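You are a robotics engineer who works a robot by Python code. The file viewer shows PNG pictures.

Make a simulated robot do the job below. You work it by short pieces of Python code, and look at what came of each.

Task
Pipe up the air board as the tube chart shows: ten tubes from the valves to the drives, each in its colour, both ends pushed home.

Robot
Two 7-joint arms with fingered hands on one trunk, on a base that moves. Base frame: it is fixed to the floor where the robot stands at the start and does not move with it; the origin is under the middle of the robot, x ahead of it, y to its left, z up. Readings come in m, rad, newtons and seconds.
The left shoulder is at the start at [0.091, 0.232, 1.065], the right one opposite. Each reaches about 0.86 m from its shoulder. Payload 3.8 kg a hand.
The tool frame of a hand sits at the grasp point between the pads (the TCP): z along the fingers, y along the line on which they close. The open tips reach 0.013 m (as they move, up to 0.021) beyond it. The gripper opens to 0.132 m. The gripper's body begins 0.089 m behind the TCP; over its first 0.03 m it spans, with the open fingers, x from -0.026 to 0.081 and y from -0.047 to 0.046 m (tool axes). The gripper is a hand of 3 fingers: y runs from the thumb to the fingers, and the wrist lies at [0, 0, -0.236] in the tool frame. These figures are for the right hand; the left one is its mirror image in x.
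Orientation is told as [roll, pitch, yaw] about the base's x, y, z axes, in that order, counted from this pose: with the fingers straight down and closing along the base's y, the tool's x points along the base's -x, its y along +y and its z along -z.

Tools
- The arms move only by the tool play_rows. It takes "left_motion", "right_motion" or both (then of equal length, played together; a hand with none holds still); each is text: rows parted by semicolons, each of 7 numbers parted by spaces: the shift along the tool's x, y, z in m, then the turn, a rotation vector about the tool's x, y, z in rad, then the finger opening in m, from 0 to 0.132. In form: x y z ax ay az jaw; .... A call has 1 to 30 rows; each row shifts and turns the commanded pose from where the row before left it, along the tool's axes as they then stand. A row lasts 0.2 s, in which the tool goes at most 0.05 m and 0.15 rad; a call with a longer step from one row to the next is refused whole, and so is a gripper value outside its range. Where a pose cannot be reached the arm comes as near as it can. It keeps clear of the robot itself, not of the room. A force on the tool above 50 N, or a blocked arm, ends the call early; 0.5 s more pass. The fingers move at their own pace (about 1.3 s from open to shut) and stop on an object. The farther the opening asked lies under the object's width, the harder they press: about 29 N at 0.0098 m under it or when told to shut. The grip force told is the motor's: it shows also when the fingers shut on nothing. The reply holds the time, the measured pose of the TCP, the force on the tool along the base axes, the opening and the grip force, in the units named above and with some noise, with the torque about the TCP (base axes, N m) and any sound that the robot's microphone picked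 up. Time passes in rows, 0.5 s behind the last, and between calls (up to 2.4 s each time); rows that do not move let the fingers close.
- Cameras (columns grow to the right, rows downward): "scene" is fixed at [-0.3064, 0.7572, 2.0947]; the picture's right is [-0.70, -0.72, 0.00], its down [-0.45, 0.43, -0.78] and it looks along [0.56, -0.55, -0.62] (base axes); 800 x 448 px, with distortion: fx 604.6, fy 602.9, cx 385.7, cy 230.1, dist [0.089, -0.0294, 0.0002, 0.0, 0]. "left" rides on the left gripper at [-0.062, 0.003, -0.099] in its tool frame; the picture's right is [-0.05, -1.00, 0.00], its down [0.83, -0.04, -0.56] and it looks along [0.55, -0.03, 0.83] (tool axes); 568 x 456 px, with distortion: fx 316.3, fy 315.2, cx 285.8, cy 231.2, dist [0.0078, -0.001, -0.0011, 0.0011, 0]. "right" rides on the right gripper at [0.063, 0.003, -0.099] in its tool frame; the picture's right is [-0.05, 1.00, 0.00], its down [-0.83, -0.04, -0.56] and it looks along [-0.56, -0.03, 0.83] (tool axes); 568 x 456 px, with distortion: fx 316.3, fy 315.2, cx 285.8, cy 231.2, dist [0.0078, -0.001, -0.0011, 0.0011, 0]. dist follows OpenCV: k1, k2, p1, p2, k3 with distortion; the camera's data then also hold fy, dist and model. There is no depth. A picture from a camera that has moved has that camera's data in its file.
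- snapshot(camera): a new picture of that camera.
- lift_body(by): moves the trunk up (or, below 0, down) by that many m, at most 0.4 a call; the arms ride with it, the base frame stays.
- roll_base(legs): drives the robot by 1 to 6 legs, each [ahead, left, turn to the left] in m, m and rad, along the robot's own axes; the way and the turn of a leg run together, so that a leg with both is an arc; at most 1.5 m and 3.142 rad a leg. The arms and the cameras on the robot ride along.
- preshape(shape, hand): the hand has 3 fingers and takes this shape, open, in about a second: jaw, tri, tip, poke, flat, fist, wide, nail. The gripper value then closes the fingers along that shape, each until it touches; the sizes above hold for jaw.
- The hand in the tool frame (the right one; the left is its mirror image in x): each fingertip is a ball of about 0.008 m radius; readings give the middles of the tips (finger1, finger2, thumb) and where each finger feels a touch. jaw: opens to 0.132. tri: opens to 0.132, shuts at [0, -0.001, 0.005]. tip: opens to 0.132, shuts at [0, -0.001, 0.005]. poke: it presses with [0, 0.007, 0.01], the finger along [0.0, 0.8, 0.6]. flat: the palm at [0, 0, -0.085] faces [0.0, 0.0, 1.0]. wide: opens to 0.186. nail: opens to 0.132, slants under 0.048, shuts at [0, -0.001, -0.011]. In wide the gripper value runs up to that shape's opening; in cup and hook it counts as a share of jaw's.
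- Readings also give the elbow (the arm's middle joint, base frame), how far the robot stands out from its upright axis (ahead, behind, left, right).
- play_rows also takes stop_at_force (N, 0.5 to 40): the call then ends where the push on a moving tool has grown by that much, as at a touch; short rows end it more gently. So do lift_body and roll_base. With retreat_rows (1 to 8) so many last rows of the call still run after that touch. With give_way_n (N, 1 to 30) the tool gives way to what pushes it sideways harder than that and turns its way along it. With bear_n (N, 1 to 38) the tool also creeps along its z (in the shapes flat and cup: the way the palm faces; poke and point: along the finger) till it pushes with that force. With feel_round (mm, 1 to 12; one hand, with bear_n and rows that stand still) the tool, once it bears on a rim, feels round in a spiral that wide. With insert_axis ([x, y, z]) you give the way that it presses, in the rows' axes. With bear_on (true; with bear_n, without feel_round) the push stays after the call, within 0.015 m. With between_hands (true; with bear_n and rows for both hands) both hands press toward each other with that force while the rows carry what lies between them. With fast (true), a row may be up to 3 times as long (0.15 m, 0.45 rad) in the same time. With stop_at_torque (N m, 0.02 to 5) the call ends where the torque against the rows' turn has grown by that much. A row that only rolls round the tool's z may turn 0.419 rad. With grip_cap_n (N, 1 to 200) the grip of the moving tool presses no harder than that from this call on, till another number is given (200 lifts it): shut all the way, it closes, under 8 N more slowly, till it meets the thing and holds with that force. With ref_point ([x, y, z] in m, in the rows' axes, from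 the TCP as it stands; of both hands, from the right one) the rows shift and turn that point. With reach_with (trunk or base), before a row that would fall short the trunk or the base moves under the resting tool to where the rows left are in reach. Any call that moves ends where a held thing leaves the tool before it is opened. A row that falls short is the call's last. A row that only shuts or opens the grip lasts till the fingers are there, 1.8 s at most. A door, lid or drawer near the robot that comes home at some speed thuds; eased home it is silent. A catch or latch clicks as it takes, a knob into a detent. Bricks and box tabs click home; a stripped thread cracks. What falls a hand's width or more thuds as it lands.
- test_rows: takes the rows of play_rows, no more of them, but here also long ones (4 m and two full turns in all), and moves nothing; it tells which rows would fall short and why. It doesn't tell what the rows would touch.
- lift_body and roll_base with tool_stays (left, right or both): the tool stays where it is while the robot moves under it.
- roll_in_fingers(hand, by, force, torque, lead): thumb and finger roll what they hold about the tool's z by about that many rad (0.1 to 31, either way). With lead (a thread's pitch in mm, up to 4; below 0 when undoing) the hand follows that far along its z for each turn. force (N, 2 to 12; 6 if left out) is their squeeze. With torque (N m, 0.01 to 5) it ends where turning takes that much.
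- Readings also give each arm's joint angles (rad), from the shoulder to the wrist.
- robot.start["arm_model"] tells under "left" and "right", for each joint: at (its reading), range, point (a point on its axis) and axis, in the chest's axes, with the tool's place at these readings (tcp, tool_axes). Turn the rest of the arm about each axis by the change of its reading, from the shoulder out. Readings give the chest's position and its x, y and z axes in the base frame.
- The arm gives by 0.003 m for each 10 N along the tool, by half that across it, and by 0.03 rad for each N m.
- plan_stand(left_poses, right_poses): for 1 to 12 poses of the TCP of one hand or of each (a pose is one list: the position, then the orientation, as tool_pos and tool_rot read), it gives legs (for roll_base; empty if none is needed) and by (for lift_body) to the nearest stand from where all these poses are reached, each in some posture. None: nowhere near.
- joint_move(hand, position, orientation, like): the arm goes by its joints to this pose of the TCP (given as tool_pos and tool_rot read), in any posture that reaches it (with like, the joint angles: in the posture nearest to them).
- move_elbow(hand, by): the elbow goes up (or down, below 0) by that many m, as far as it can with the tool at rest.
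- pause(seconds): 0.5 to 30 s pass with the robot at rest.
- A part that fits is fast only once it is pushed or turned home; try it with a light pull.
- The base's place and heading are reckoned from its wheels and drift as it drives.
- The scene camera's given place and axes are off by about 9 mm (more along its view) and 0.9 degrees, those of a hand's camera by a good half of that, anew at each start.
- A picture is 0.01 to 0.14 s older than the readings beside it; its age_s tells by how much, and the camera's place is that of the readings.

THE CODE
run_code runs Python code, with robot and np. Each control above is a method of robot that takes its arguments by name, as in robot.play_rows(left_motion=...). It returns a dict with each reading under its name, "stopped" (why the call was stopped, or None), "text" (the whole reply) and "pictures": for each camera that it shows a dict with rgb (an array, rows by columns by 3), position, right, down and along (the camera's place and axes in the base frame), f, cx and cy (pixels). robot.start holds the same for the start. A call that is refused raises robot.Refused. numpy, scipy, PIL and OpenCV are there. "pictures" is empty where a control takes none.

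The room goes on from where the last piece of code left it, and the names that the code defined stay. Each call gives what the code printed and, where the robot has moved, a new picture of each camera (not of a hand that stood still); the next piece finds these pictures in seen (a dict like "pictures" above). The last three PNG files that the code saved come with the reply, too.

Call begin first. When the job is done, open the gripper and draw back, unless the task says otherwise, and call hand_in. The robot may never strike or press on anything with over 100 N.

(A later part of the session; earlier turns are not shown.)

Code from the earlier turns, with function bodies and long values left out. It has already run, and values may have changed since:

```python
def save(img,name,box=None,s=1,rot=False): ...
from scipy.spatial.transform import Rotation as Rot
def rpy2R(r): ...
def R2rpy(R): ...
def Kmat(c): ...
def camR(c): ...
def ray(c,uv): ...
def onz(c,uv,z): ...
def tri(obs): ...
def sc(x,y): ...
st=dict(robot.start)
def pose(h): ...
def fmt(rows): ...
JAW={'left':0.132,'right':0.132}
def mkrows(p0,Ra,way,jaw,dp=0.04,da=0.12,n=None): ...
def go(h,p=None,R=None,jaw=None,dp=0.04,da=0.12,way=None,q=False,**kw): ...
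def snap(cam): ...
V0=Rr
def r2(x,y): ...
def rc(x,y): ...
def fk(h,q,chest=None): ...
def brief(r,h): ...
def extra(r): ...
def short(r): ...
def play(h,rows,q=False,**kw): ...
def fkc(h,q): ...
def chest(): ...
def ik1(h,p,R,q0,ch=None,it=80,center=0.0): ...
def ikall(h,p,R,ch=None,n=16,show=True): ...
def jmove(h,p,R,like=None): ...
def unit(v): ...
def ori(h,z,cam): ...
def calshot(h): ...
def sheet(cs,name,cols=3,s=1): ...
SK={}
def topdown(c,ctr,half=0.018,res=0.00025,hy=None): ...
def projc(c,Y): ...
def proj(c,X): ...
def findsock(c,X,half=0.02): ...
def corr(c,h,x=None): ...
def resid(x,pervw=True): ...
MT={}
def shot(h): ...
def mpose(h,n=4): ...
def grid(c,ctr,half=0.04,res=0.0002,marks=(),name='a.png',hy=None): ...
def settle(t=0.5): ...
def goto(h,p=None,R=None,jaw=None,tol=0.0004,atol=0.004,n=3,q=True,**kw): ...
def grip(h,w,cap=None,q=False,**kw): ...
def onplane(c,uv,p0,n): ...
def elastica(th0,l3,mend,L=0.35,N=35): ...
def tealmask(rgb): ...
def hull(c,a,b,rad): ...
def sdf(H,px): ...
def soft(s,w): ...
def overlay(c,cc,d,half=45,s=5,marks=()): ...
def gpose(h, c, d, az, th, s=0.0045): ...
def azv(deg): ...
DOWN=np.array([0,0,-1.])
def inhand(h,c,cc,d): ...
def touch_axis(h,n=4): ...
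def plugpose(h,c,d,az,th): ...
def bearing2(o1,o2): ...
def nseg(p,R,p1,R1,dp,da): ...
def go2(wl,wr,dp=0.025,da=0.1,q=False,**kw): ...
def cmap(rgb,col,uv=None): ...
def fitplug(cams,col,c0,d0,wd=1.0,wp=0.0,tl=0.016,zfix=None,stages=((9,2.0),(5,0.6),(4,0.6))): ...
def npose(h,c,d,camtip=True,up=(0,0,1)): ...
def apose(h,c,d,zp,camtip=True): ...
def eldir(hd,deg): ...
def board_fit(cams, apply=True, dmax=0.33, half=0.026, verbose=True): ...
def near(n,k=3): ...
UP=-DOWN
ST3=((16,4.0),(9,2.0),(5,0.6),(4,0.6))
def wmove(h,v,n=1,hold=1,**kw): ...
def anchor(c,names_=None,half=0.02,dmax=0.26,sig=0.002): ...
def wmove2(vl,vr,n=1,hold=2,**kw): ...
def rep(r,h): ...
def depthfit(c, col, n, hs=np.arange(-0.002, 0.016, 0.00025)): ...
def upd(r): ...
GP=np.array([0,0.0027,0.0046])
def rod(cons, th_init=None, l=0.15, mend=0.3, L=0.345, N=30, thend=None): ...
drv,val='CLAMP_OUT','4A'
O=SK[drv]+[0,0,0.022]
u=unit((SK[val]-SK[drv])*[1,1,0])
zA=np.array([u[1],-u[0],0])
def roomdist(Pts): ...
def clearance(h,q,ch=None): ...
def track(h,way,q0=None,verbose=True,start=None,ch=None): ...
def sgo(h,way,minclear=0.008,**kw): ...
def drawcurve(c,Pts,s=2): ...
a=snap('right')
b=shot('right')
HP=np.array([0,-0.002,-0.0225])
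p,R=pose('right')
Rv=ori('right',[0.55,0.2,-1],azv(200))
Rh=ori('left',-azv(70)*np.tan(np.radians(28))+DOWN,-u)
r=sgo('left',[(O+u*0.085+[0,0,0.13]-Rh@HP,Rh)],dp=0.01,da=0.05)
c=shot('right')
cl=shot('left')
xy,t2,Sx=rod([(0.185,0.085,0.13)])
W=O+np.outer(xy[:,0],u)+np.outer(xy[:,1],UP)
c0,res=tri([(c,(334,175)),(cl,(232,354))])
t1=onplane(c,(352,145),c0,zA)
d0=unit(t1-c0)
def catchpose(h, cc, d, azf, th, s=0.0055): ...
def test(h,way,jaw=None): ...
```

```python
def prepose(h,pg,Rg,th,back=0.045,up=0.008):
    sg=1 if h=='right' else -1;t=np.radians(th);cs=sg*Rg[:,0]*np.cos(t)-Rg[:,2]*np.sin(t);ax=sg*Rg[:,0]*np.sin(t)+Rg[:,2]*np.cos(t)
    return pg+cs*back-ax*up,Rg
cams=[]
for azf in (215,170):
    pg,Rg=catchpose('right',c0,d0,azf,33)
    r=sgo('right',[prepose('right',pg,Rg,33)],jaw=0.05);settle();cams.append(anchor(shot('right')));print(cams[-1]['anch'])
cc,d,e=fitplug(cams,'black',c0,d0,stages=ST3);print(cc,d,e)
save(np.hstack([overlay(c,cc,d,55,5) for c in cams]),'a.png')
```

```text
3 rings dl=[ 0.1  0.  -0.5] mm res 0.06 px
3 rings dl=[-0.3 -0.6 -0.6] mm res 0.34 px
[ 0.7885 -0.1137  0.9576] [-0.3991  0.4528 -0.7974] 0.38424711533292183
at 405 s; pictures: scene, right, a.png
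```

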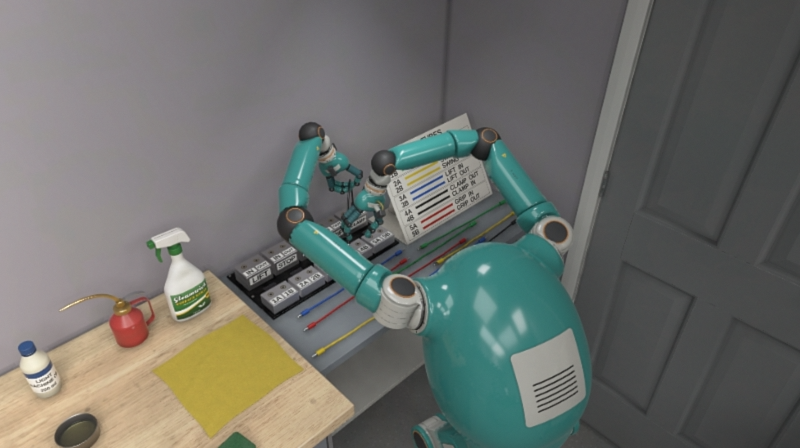

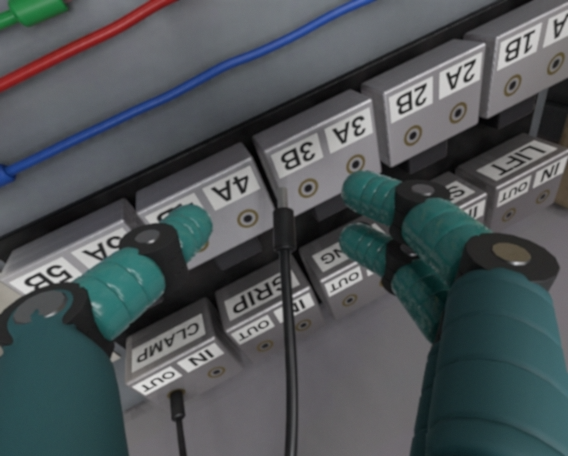

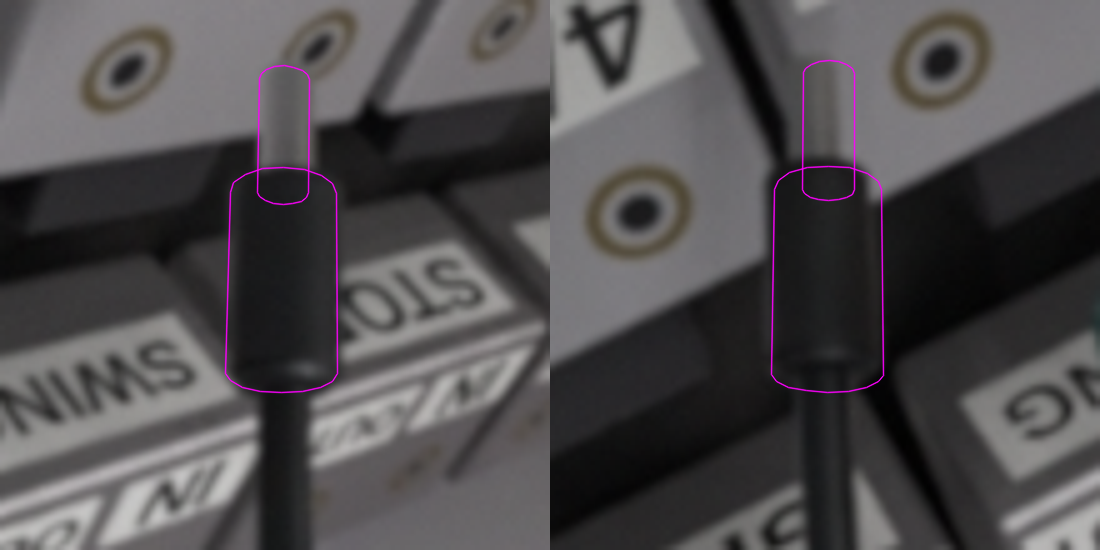

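```python
cc=np.array([0.7880,-0.1137,0.9580])
pg,Rg=catchpose('right',cc,d,180,24)
r=sgo('right',[prepose('right',pg,Rg,24,0.025,0.0)],jaw=0.028,dp=0.01);settle()
r=goto('right',pg-cams[-1]['dl'],Rg,dp=0.008)
c=anchor(shot('right'));print(c['anch']);ims=[overlay(c,cc,d,55,5)]
cc2,d2,e=fitplug(cams+[c],'black',cc,d);print(cc2,d2,e,inhand('right',c,cc2-d2*0.0055,d2))
save(np.hstack(ims+[overlay(c,cc2,d2,55,5)]),'a.png')
```

```text
3 rings dl=[ 0.7 -0.3 -0. ] mm res 0.37 px
[ 0.789  -0.1153  0.9597] [-0.4108  0.4375 -0.7999] 0.4283313623118226 (array([-0.0006,  0.001 ,  0.0045]), array([ 0.4165, -0.0085,  0.9091]))
at 411 s; pictures: scene, right, a.png
```

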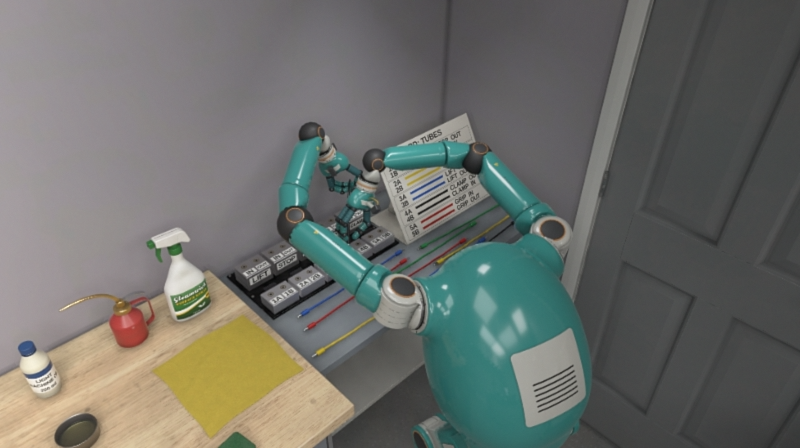

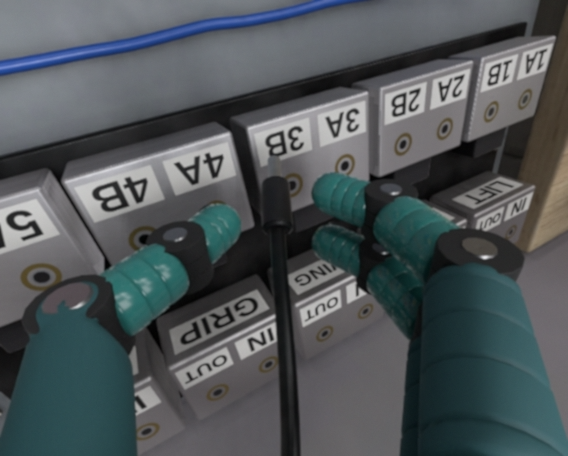

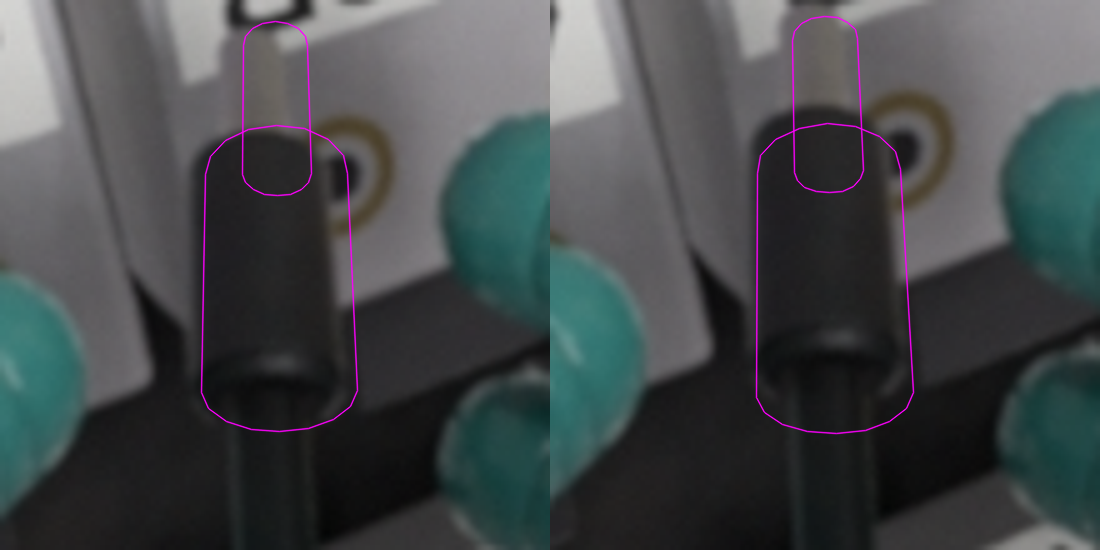

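```python
r=grip('right',0.002,cap=8)
tgt=val
pg,Rg=gpose('right',SK[tgt]+[0,0,0.026+0.012],DOWN,azv(180),np.radians(22),0.0055)
print(test('right',[(pg,Rg)]))
r=sgo('right',[(pg,Rg)],dp=0.008,da=0.06,q=False);settle()
c=anchor(shot('right'));cl=shot('left');print(c['anch'])
c0=c['tp']+c['tR']@GP+DOWN*0.0055
save(np.hstack([overlay(c,c0,DOWN,60,5,[SK[tgt]]),overlay(cl,c0,DOWN,60,5,[SK[tgt]])]),'a.png')
```

```text
right t=412.4 p=[ 0.7899 -0.1202  0.9678] rpy=[ 0.464  0.039 -0.089] F=[0.6, -0.2, 0.4] T=[-0.04, -0.02, 0.02] w=0.0029 g=4.4
    left_mean force : [-0.1, 0.16, -0.17]
    right_mean force : [0.23, 0.0, 0.1]
    tips [[0.0123, 0.0025, 0.0049], [-0.0115, 0.012, 0.0062], [0.0002, -0.0125, 0.0042]]
every row is in reach
right t=416.0 p=[ 0.8141 -0.1324  0.9361] rpy=[ 0.004 -0.38   0.001] F=[0.7, 0.5, 1.1] T=[0.0, 0.05, -0.01] w=0.0016 g=8.5
    right_touch : [None, [-0.0073, 0.0072, 0.0072], [0.0004, -0.0028, 0.0048]]
7 rings dl=[0.2 0.4 0.2] mm res 0.23 px
at 417 s; pictures: scene, right, a.png
```

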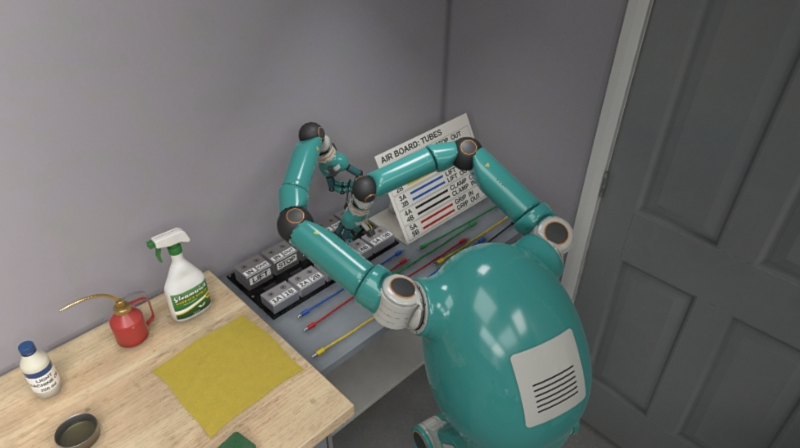

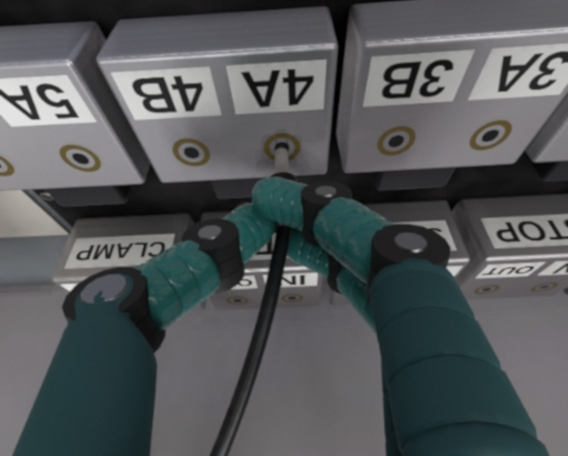

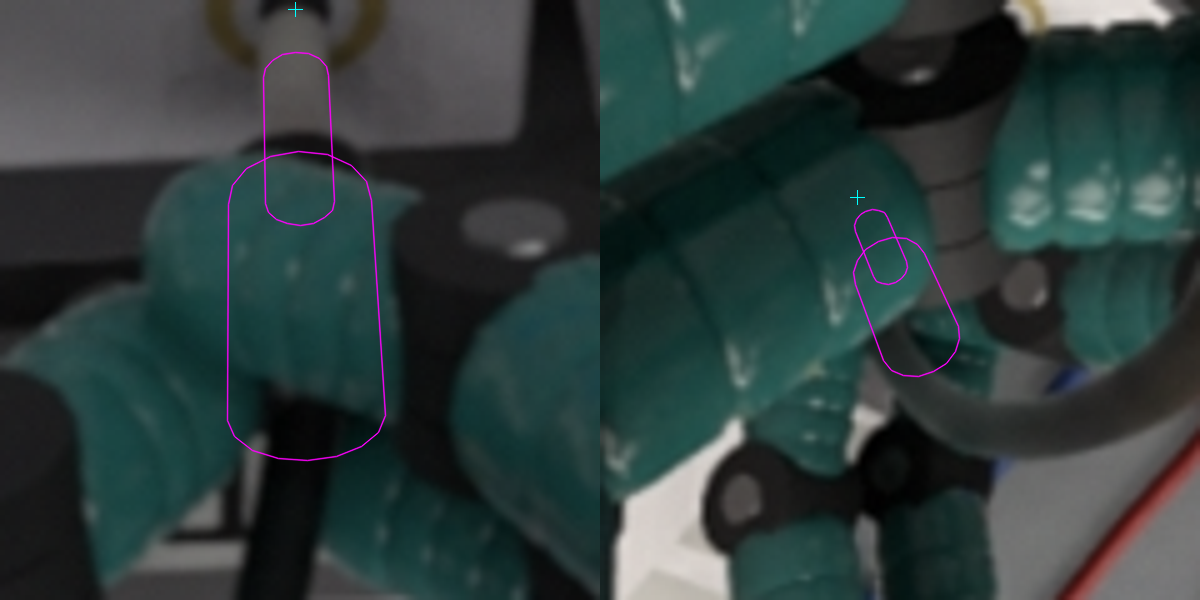

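```python
r=play('left',[[0,0,0,0,0,0,w] for w in (0.01,0.025,0.045,0.045)],q=True)
r=play('left',[[0,0,-0.015,0,0,0,0.045]]*4);a=snap('left')
r=upd(robot.preshape(shape='jaw',hand='left'));JAW['left']=0.132
pv,Rv=gpose('left',SK[tgt]+[0,0,0.025],DOWN,azv(75),np.radians(38));pv=pv+azv(75)*0.10+[0,0,0.03]
p,R=pose('left');way=[(p+[0,0.10,0],R),(pv+[0,0.02,0.05],Rv),(pv,Rv)]
print(test('left',way));track('left',way)
save(a['rgb'],'a.png')
```

```text
left t=420.1 p=[ 0.8963 -0.1889  1.0962] rpy=[-0.445 -0.189 -0.725] F=[-0.2, 0.6, -0.8] T=[-0.01, 0.03, -0.02] w=0.0434 g=0.0
    right_touch : [None, [-0.0063, 0.0063, 0.0075], [-0.0006, -0.0031, 0.0052]]
every row is in reach
track left margin 0.19 err 0.0000 clear 0.054 cam-back [ 1.98  1.66 -1.35  1.63 -0.72  1.34  0.36] [0.64 0.28 1.12]
at 421 s; pictures: scene, left, a.png
```

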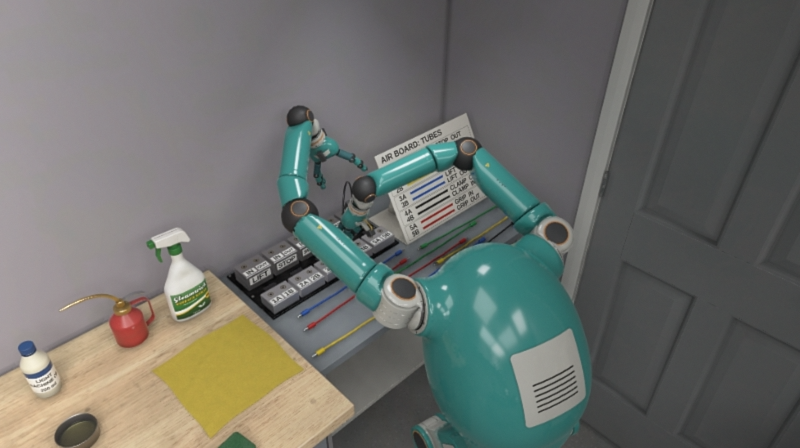

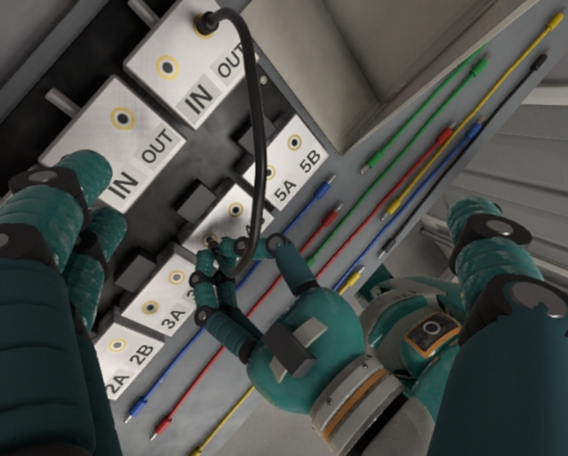

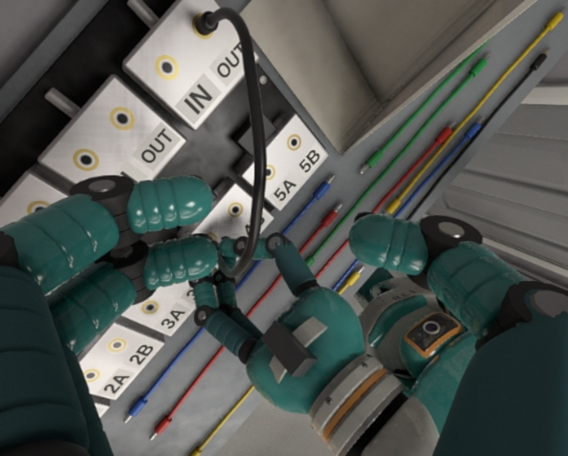

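```python
r=sgo('left',way);settle()
c=anchor(shot('right'));cl=anchor(shot('left'));print(c['anch'],cl['anch'],st.get('right_touch'),st['right_fingertips'])
def crop(c,X,half=45,s=6,marks=()):
    im=overlay(c,X,None,half,s,marks);u=proj(c,X)[0];return im,(int(u[0]-half),int(u[1]-half),s)
def uncrop(o,x,y): return ((x+.5)/o[2]-.5+o[0],(y+.5)/o[2]-.5+o[1])
a,oa=crop(c,SK[tgt]+[0,0,0.015],50,6,[SK[tgt]]);b,ob=crop(cl,SK[tgt]+[0,0,0.015],30,10,[SK[tgt]]);save(np.hstack([a,b]),'a.png')
```

```text
6 rings dl=[0.2 0.4 0.2] mm res 0.24 px 4 rings dl=[-0.2 -0.7 -0.6] mm res 0.09 px None [[0.012, -0.0001, 0.0035], [-0.0121, 0.0099, 0.0047], [0.0004, -0.0094, 0.0032]]
at 427 s; pictures: scene, left, a.png
```

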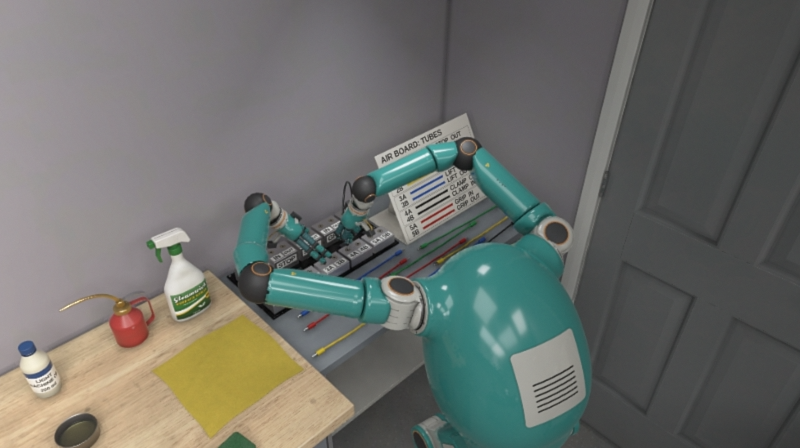

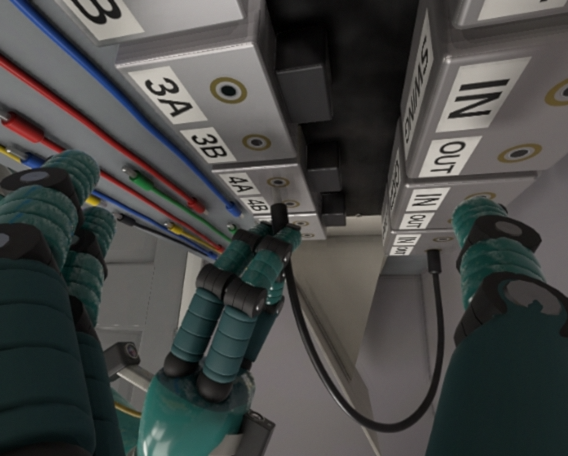

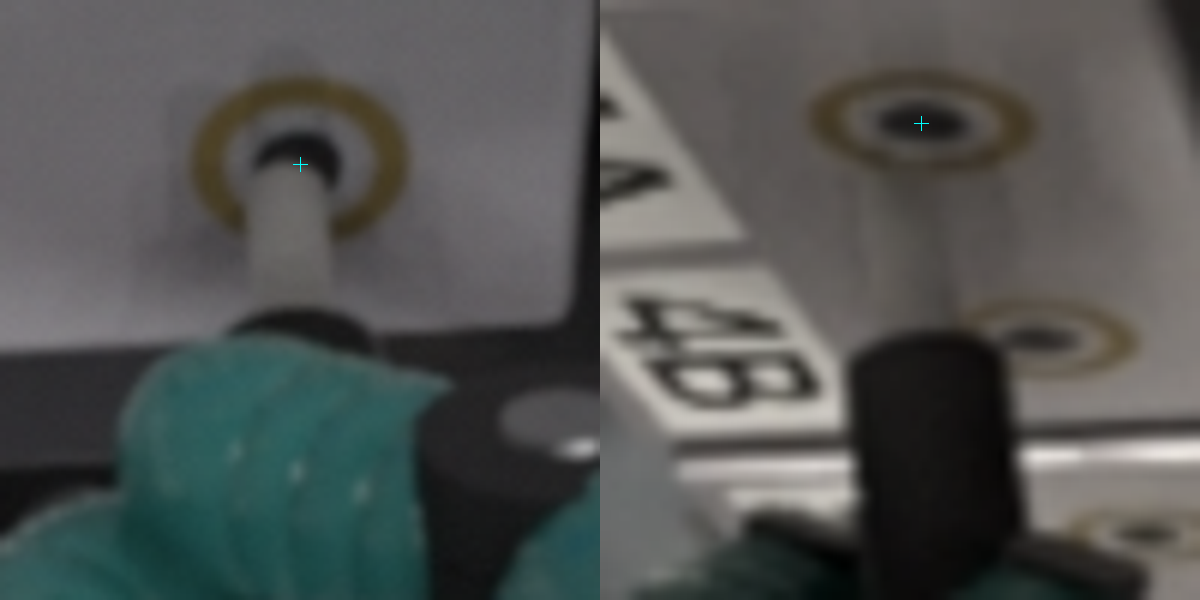

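```python
tip,res=tri([(c,uncrop(oa,290,192)),(cl,uncrop(ob,308,185))]);fr,res2=tri([(c,uncrop(oa,300,365)),(cl,uncrop(ob,330,362))])
print((tip-SK[tgt])*1000,res,unit(tip-fr),np.linalg.norm(tip-fr))
dl=SK[tgt]-tip;dl[2]=0
r=wmove('right',dl+[0,0,-0.003],2,1);ims=[]
for i in range(5):
    F=np.array(r.get('right_mean force',[0,0,0]));lat=np.clip(F[:2]*0.0002,-0.0004,0.0004)
    r=wmove('right',[lat[0],lat[1],-0.0025],1,2);rep(r,'right')
    cl=anchor(shot('left'));ims.append(crop(cl,SK[tgt]+[0,0,0.015],30,5,[SK[tgt]])[0])
    if r['stopped'] or r['right_mean force'][2]>5: break
save(np.hstack(ims),'a.png')
```

```text
[-1.14   -0.851   4.3887] [9.982702435434094e-05, 9.982702435456142e-05] [-0.1815 -0.0315 -0.9829] 0.014927015149625867
  p [ 0.8185 -0.1319  0.9309] F [0.05, 0.22, 0.18] w 0.0016 g 8.1   [None, [-0.0072, 0.0077, 0.0067], [0.0001, -0.0028, 0.0049]]
  p [ 0.8159 -0.1315  0.93  ] F [0.3, 0.27, -0.04] w 0.0016 g 8.3   [None, [-0.007, 0.0075, 0.0064], [-0.0002, -0.0029, 0.0049]]
  p [ 0.8179 -0.1316  0.928 ] F [0.43, 0.06, 2.84] w 0.0013 g 7.9   [None, [-0.0071, 0.0069, 0.0071], [0.0002, -0.0026, 0.005]]
  p [ 0.817  -0.1316  0.9287] F [0.7, 0.02, 4.73] w 0.0014 g 7.8   [None, [-0.0077, 0.0071, 0.0076], [0.0002, -0.0032, 0.0041]]
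  p [ 0.8174 -0.132   0.9263] F [0.12, -0.07, 8.48] w 0.0020 g 7.9   [[0.0074, -0.0017, 0.0078], [-0.0072, 0.0069, 0.0073], [0.0003, -0.0029, 0.005]]
at 432 s; pictures: scene, right, a.png
```

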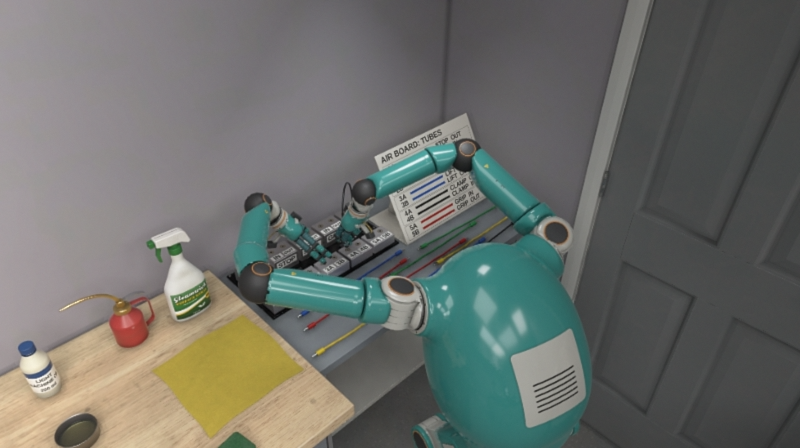

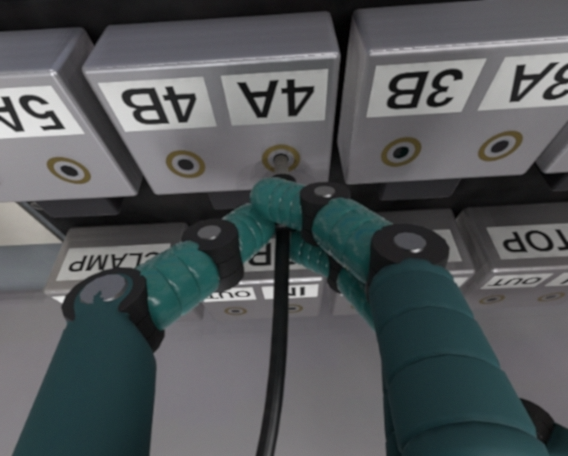

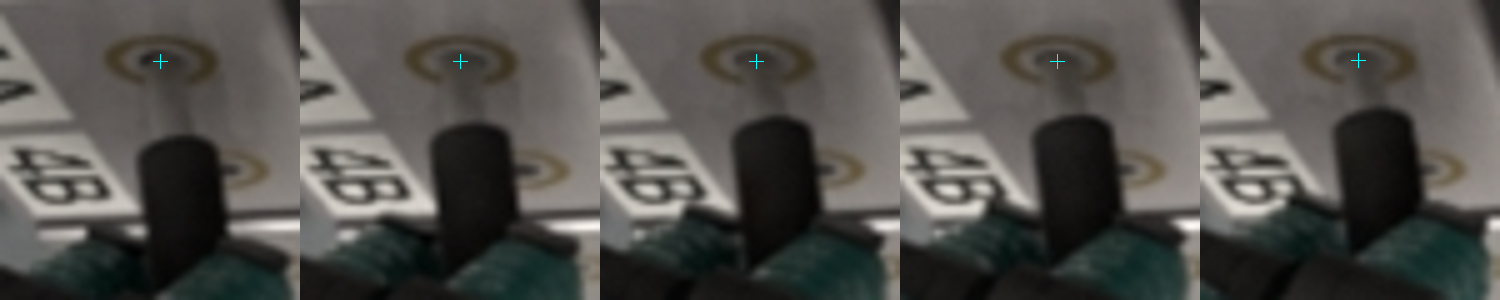

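```python
r=wmove('right',[0,0,0.004],1,1)
r=wmove('right',[-0.0045,-0.0005,0],3,2);rep(r,'right')
c=anchor(shot('right'));cl=anchor(shot('left'));print(c['anch'],cl['anch'])
def axisview(c,n,half,s,gap=0.01):
    return overlay(c,SK[n]+[0,0,gap+0.011],DOWN,half,s,[SK[n]])
save(np.hstack([axisview(c,tgt,60,5),axisview(cl,tgt,30,10)]),'a.png')
```

```text
p [ 0.8128 -0.1319  0.9264] F [1.01, 0.21, 2.38] w 0.0020 g 7.8   [None, [-0.0067, 0.0069, 0.0076], [0.0, -0.003, 0.0038]]
6 rings dl=[-0.3  0.4 -0.1] mm res 0.34 px 4 rings dl=[-0.2 -0.6 -0.7] mm res 0.10 px
at 433 s; pictures: scene, right, a.png
```

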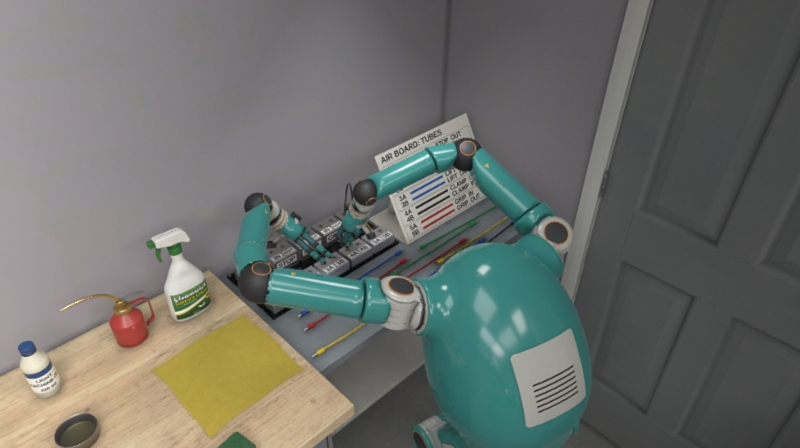

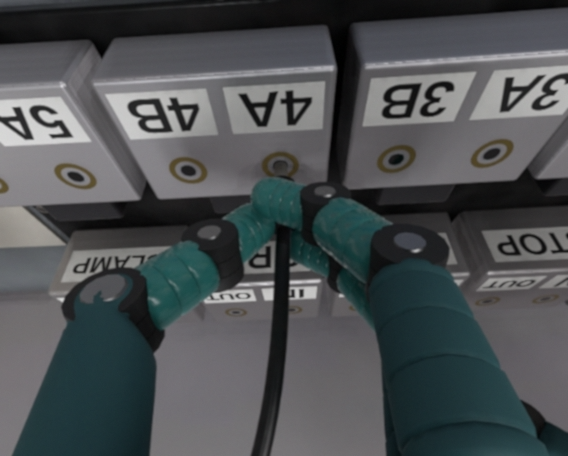

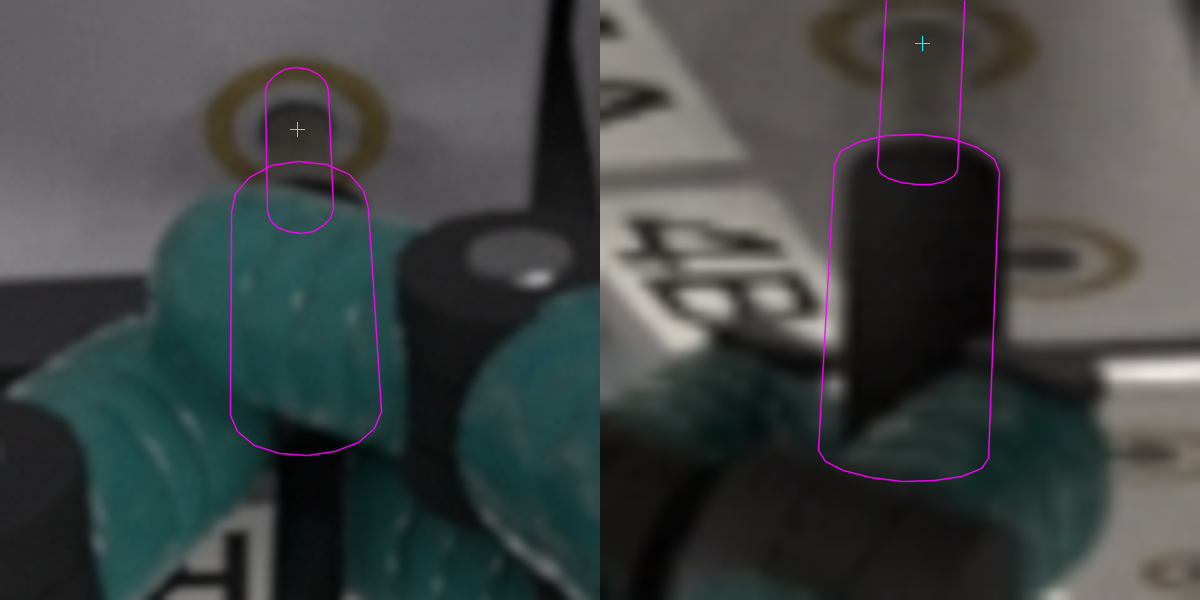

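```python
def push(h,fmax=17,step=0.003,nmax=16,lat0=(0,0),stop_after_snap=True,verbose=True):
    snapd=False;lat=np.array(lat0,float);F=np.zeros(3);z0=pose(h)[0][2]
    for i in range(nmax):
        r=wmove(h,[lat[0],lat[1],-step],1,2);F=np.array(r[h+'_mean force']);lat=np.clip(F[:2]*0.00015,-0.0004,0.0004)*(np.abs(F[:2])>0.8)
        if r.get('heard'): snapd=True
        if verbose: print('   dz %.1f F %s w %.1f %s'%((r[h+'_tool_pos'][2]-z0)*1000,np.round(F,1),r[h+'_grip_width']*1000,r.get('heard','')))
        if r['stopped']: print(r['stopped']);break
        if F[2]>(fmax-1.5 if snapd else fmax+3): break
    r=wmove(h,[0,0,F[2]*0.00065],3,2)
    return snapd
s=push('right',lat0=(-0.001,0));rep(st,'right')
c=anchor(shot('right'));cl=anchor(shot('left'))
save(np.hstack([axisview(c,tgt,60,5,0),axisview(cl,tgt,30,10,0)]),'a.png')
```

```text
dz 0.7 F [1.3 0.4 4. ] w 2.0 
   dz -3.0 F [1.1 0.8 5.3] w 2.0 
   dz -4.3 F [1.3 0.5 7.1] w 2.0 
   dz -5.8 F [ 0.6  0.1 10.2] w 2.3 
   dz -7.7 F [ 0.9 -0.3 13.3] w 2.3 
   dz -11.3 F [ 1.4 -1.3 11.9] w 2.7 snap
   dz -12.9 F [ 1.6 -1.  15.8] w 3.2 
  p [ 0.8117 -0.132   0.9167] F [-0.61, 0.47, 2.19] w 0.0025 g 8.2   [None, [-0.0077, 0.0067, 0.0067], [0.0, -0.0035, 0.0043]]
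at 440 s; pictures: scene, right, a.png
```

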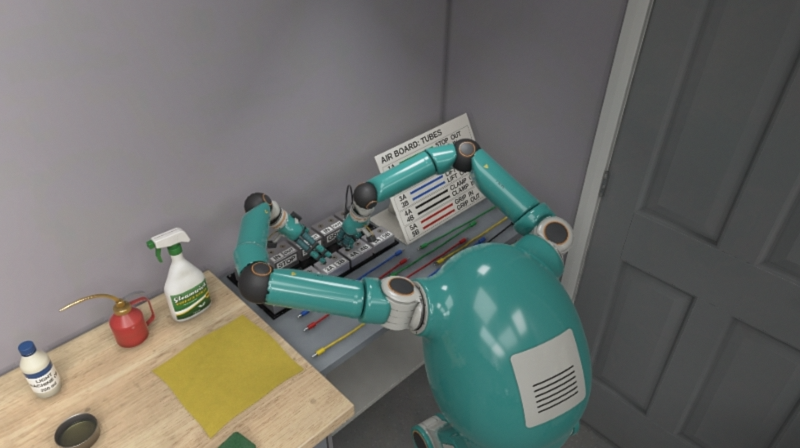

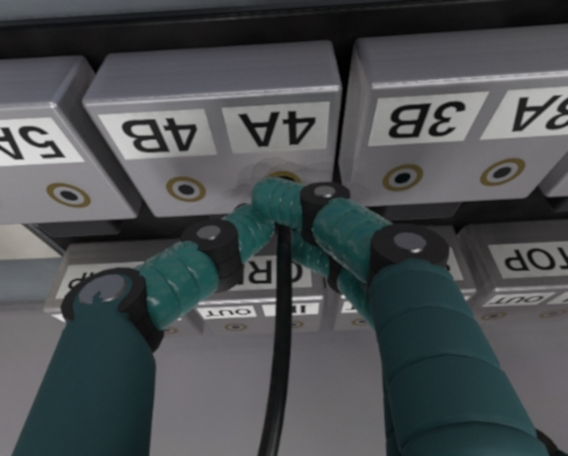

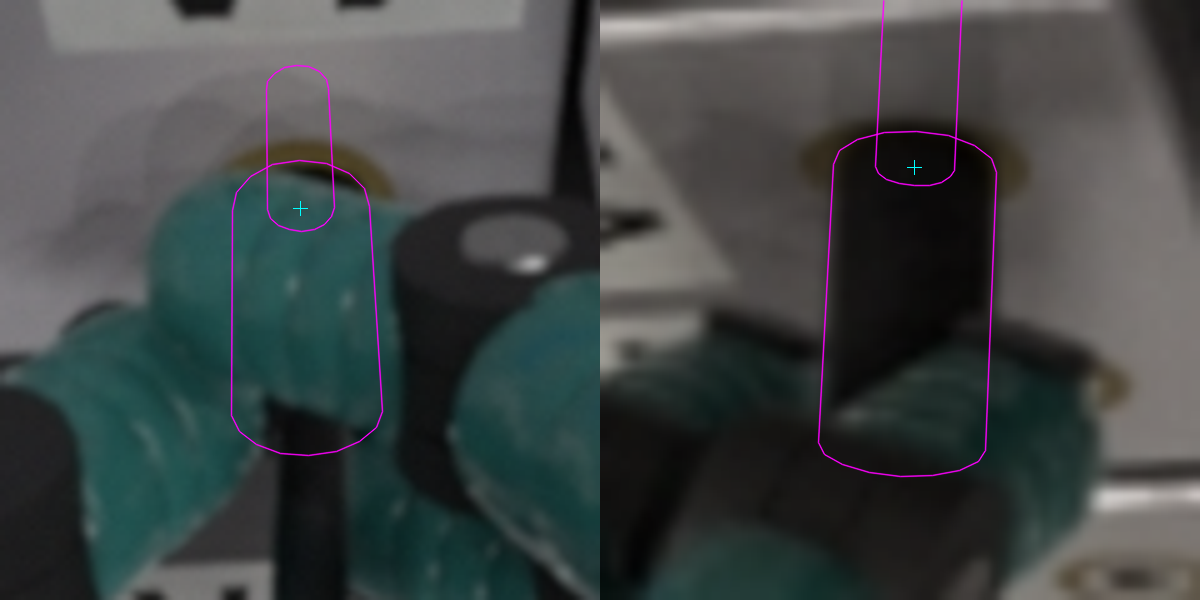

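```python
r=grip('right',0.026,q=True);a=snap('right')
p,R=pose('right')
r=sgo('right',[(p+azv(180)*0.04+[0,0,0.012],R)],dp=0.012);settle()
c=anchor(shot('right'));cl=anchor(shot('left'))
g,cc,d=depthfit(c,'black',tgt);g2,cc2,d2=depthfit(cl,'black',tgt);print(g,g2)
save(np.hstack([overlay(c,cc,d,50,5),overlay(cl,cc2,d2,25,10)]),'a.png')
DONE={'CLAMP_OUT':'black','4A':'black'}
```

```text
-0.4748196994364271 -0.9728936967188808
at 443 s; pictures: scene, right, a.png
```

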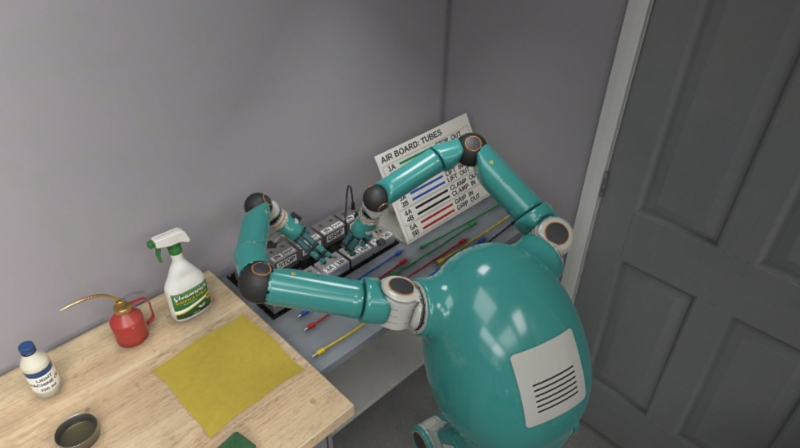

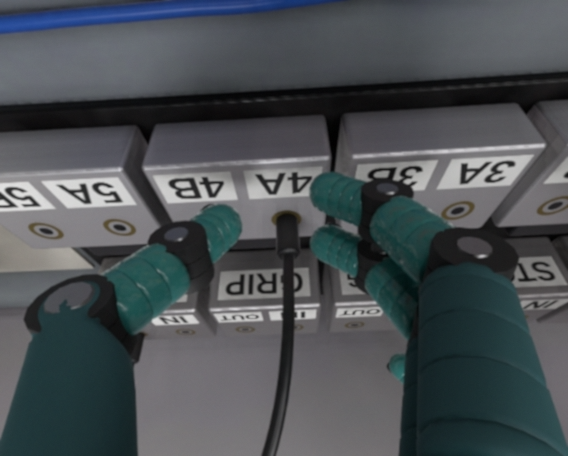

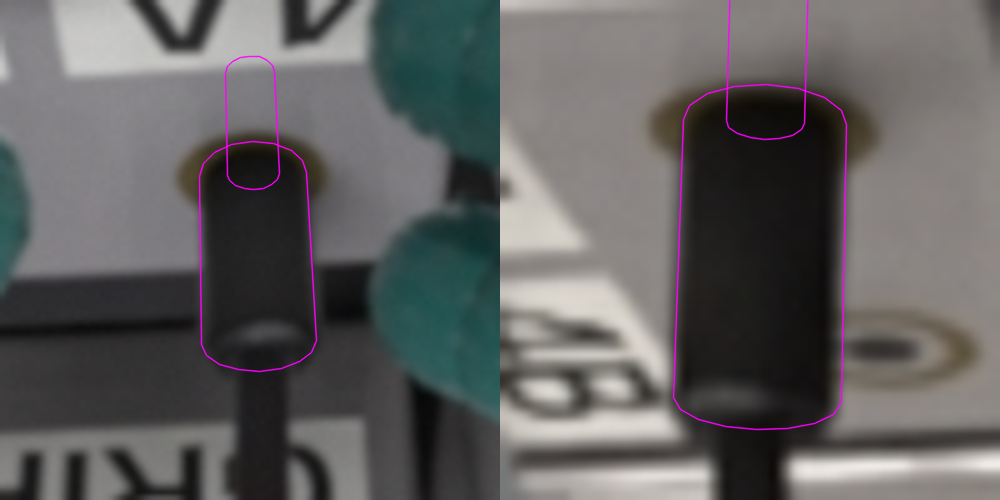

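```python
def toolray(h,uv,x):
    cp,cR=MT[h];c=dict(position=cp,right=cR[0],down=cR[1],along=cR[2],f=316.3,fy=315.2,cx=285.8,cy=231.2,dist=V0['dist'])
    return onplane(c,uv,np.array([x,0,0]),np.array([1.,0,0]))
print('jaw 26mm f1 distal',toolray('right',(386,188),0.022),'f1 mid',toolray('right',(474,247),0.025),'thumb distal',toolray('right',(176,236),0.010),'thumb mid',toolray('right',(72,295),0.013))
print('jaw 2mm f1 distal',toolray('right',(325,191),0.022),'f1 mid',toolray('right',(408,241),0.025),'thumb distal',toolray('right',(209,232),0.010),'thumb mid',toolray('right',(100,286),0.013))
print('nail 8mm f1 distal',toolray('right',(378,197),0.022),'f1 mid',toolray('right',(496,250),0.025),'thumb distal',toolray('right',(169,239),0.010),'thumb mid',toolray('right',(52,301),0.013))
p,R=pose('left');LP=([0.76,0.17,1.12],ori('left',[0.4,-0.3,-1],[1,0.5,0]))
r=sgo('left',[(p+[0,0.03,0.06],R),LP])
p,R=pose('right')
r=sgo('right',[(p+[-0.04,0,0.04],R),([0.66,-0.15,1.03],ori('right',[0.1,0.1,-1],[-0.5,0.8,0])),([0.64,-0.20,1.03],ori('right',[0.0,0.15,-1],[0,1,0]))],jaw=0.132);settle()
c=shot('right');print(st['right_joint angles'])
save(topdown(c,[0.66,-0.27,0.856],0.14,0.0005,0.3)[0],'a.png')
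for pp in ([0.559,-0.28,0.848],[0.57,-0.255,0.866]):
    print(test('right',[(pp,ori('right',DOWN,[0,1,0]))],0.02));track('right',[(pp,ori('right',DOWN,[0,1,0]))])
```

```text
jaw 26mm f1 distal [ 0.022   0.0353 -0.0147] f1 mid [ 0.025   0.0437 -0.0491] thumb distal [ 0.01   -0.0309 -0.0177] thumb mid [ 0.013  -0.0476 -0.0458]
jaw 2mm f1 distal [ 0.022   0.0169 -0.0146] f1 mid [ 0.025   0.0313 -0.046 ] thumb distal [ 0.01   -0.0205 -0.0162] thumb mid [ 0.013  -0.0421 -0.043 ]
nail 8mm f1 distal [ 0.022   0.0316 -0.0201] f1 mid [ 0.025   0.0474 -0.0504] thumb distal [ 0.01   -0.0327 -0.0192] thumb mid [ 0.013  -0.0515 -0.0476]
[2.667, 0.796, -1.433, 1.841, 2.232, -1.398, 1.358]
every row is in reach
track right margin 0.11 err 0.0000 clear 0.060 hand-shelf [ 2.26  0.86 -1.44  2.4   1.74 -1.36  1.77] [ 0.59 -0.57  1.14]
every row is in reach
track right margin 0.20 err 0.0000 clear 0.078 hand-shelf [ 2.32  0.79 -1.43  2.31  1.8  -1.37  1.76] [ 0.6  -0.55  1.16]
at 450 s; pictures: scene, right, left, a.png
```

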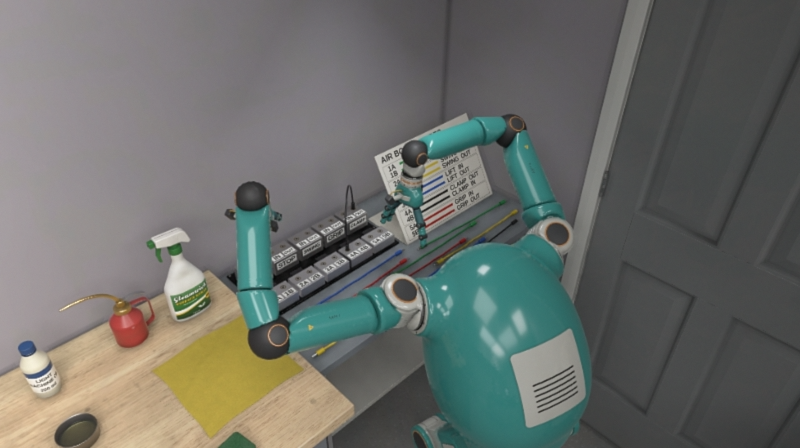

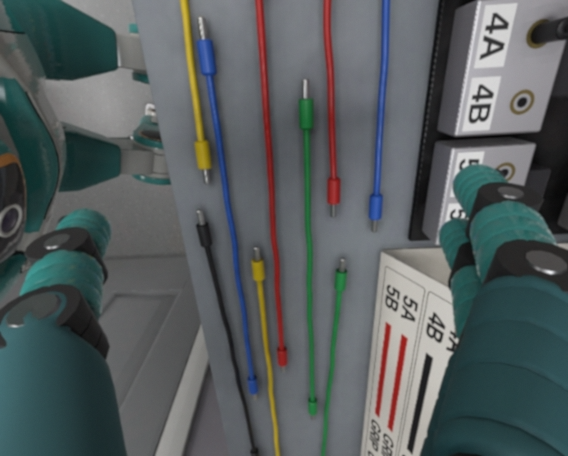

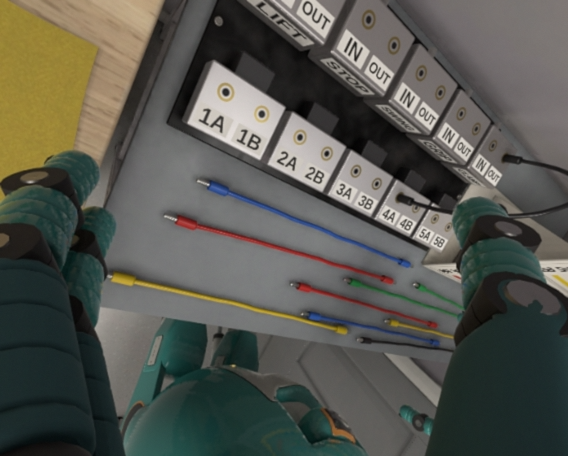

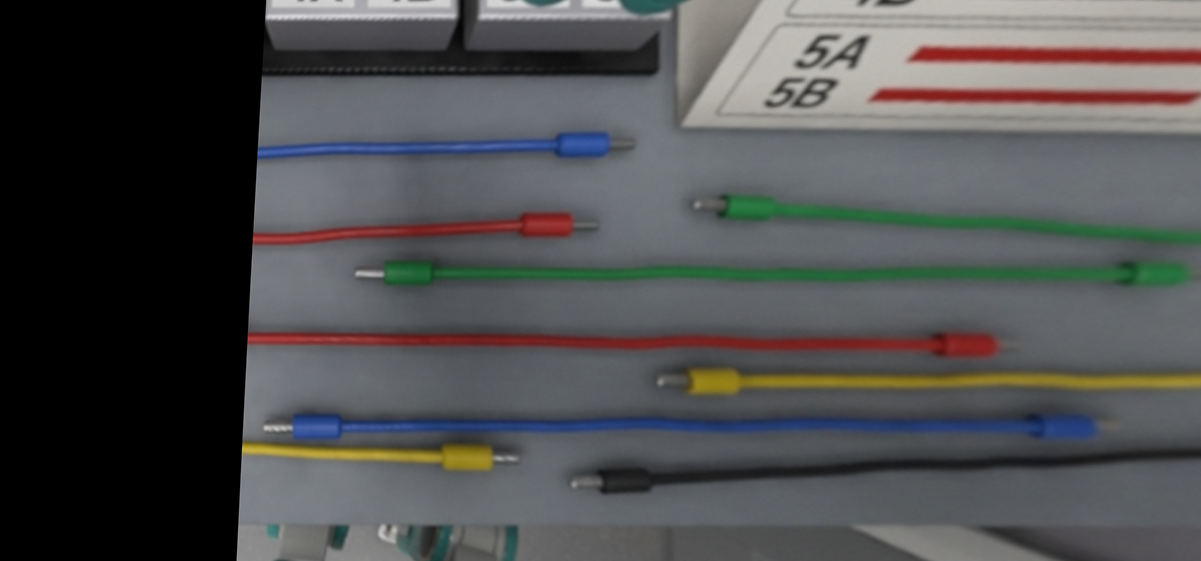

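```python
def shape(h,s):
    if st[h+'_shape']!=s: upd(robot.preshape(shape=s,hand=h));JAW[h]=0.132
ZP=0.8563
def pick_look(h,col,c0,d0,camtip=True,via=(),w=0.02):
    c0=np.r_[c0[:2],ZP];d0=unit(np.r_[d0[:2],0]);shape(h,'nail')
    pg,Rg=npose(h,c0,d0,camtip)
    sgo(h,list(via)+[(pg+[0,0,0.055],Rg)],jaw=0.04);settle()
    c1=shot(h);cc,d,e=fitplug([c1],col,c0,d0,zfix=ZP,stages=ST3);d=unit(d*[1,1,0])
    pg,Rg=npose(h,cc,d,camtip);goto(h,pg+[0,0,0.02],Rg,jaw=0.03,n=2,dp=0.015)
    c2=shot(h);cc2,d2,e2=fitplug([c2],col,cc,d,zfix=ZP);d2=unit(d2*[1,1,0]);print('plug',cc,cc2,d2,'%.2f %.2f'%(e,e2))
    save(np.hstack([overlay(c1,cc,d,55,4),overlay(c2,cc2,d2,55,4)]),'a.png');return cc2,d2
def pick_do(h,cc,d,camtip=True,w=0.02,side=0.0):
    pg,Rg=npose(h,cc,d,camtip);pg=pg+Rg[:,1]*side
    goto(h,pg+[0,0,0.016],Rg,jaw=w,n=2)
    goto(h,pg+[0,0,0.009],Rg,dp=0.005,n=2)
    r=play(h,[[0,0,0,0,0,0,w]]*8,bear_n=3,q=True);print('down',np.array(r[h+'_tool_pos']),(np.array(r[h+'_tool_pos'])-pg)*1000,r[h+'_wrist_force'])
    a=snap(h)
    r=play(h,[[0,0,0,0,0,0,0.0]]*3,bear_n=4,grip_cap_n=5,q=True)
    r=play(h,[[0,0,-0.008,0,0,0,0.0]]*3,q=True)
    r=grip(h,0.0,cap=9,q=True);rep(r,h);print('   tips',r[h+'_fingertips'])
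    b=snap(h);save(np.hstack([a['rgb'][120:340,120:450],b['rgb'][120:340,120:450]]),'b.png',None,2)
cc,d=pick_look('right','black',[0.5595,-0.2825],[-0.04,1])
```

```text
plug [ 0.56   -0.2815  0.8563] [ 0.5607 -0.2817  0.8563] [-0.0288  0.9996  0.    ] 0.15 0.19
at 456 s; pictures: scene, right, a.png
```

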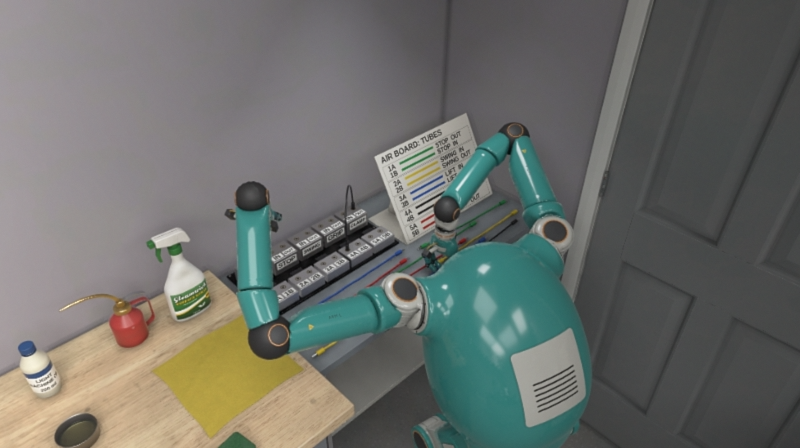

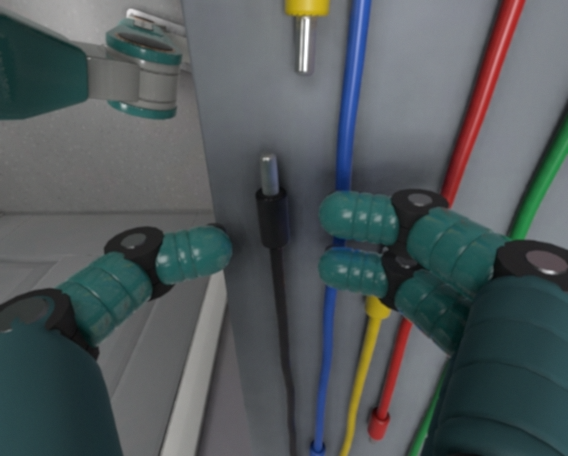

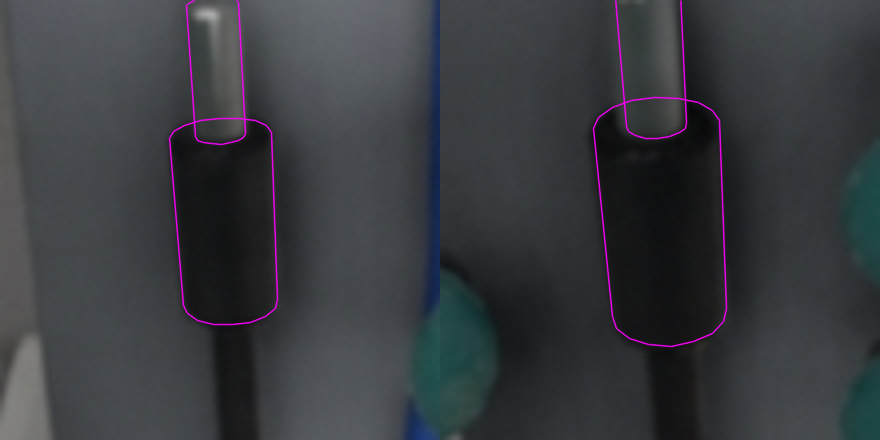

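```python
pick_do('right',cc,d,w=0.017,side=-0.002)
```

```text
down [ 0.5602 -0.2822  0.8487] [ 0.5322 -0.4214  3.9004] [0.3, -0.2, 3.5]
  p [ 0.5589 -0.2836  0.8715] F [0.01, -0.41, -0.01] w 0.0067 g 4.7   [[0.0119, 0.0057, -0.0075], [-0.0101, 0.0053, -0.009], [0.0004, -0.006, -0.0084]]
   tips [[0.0129, 0.0105, -0.0107], [-0.0117, 0.011, -0.0105], [0.0002, -0.0127, -0.012]]
at 465 s; pictures: scene, right, b.png
```

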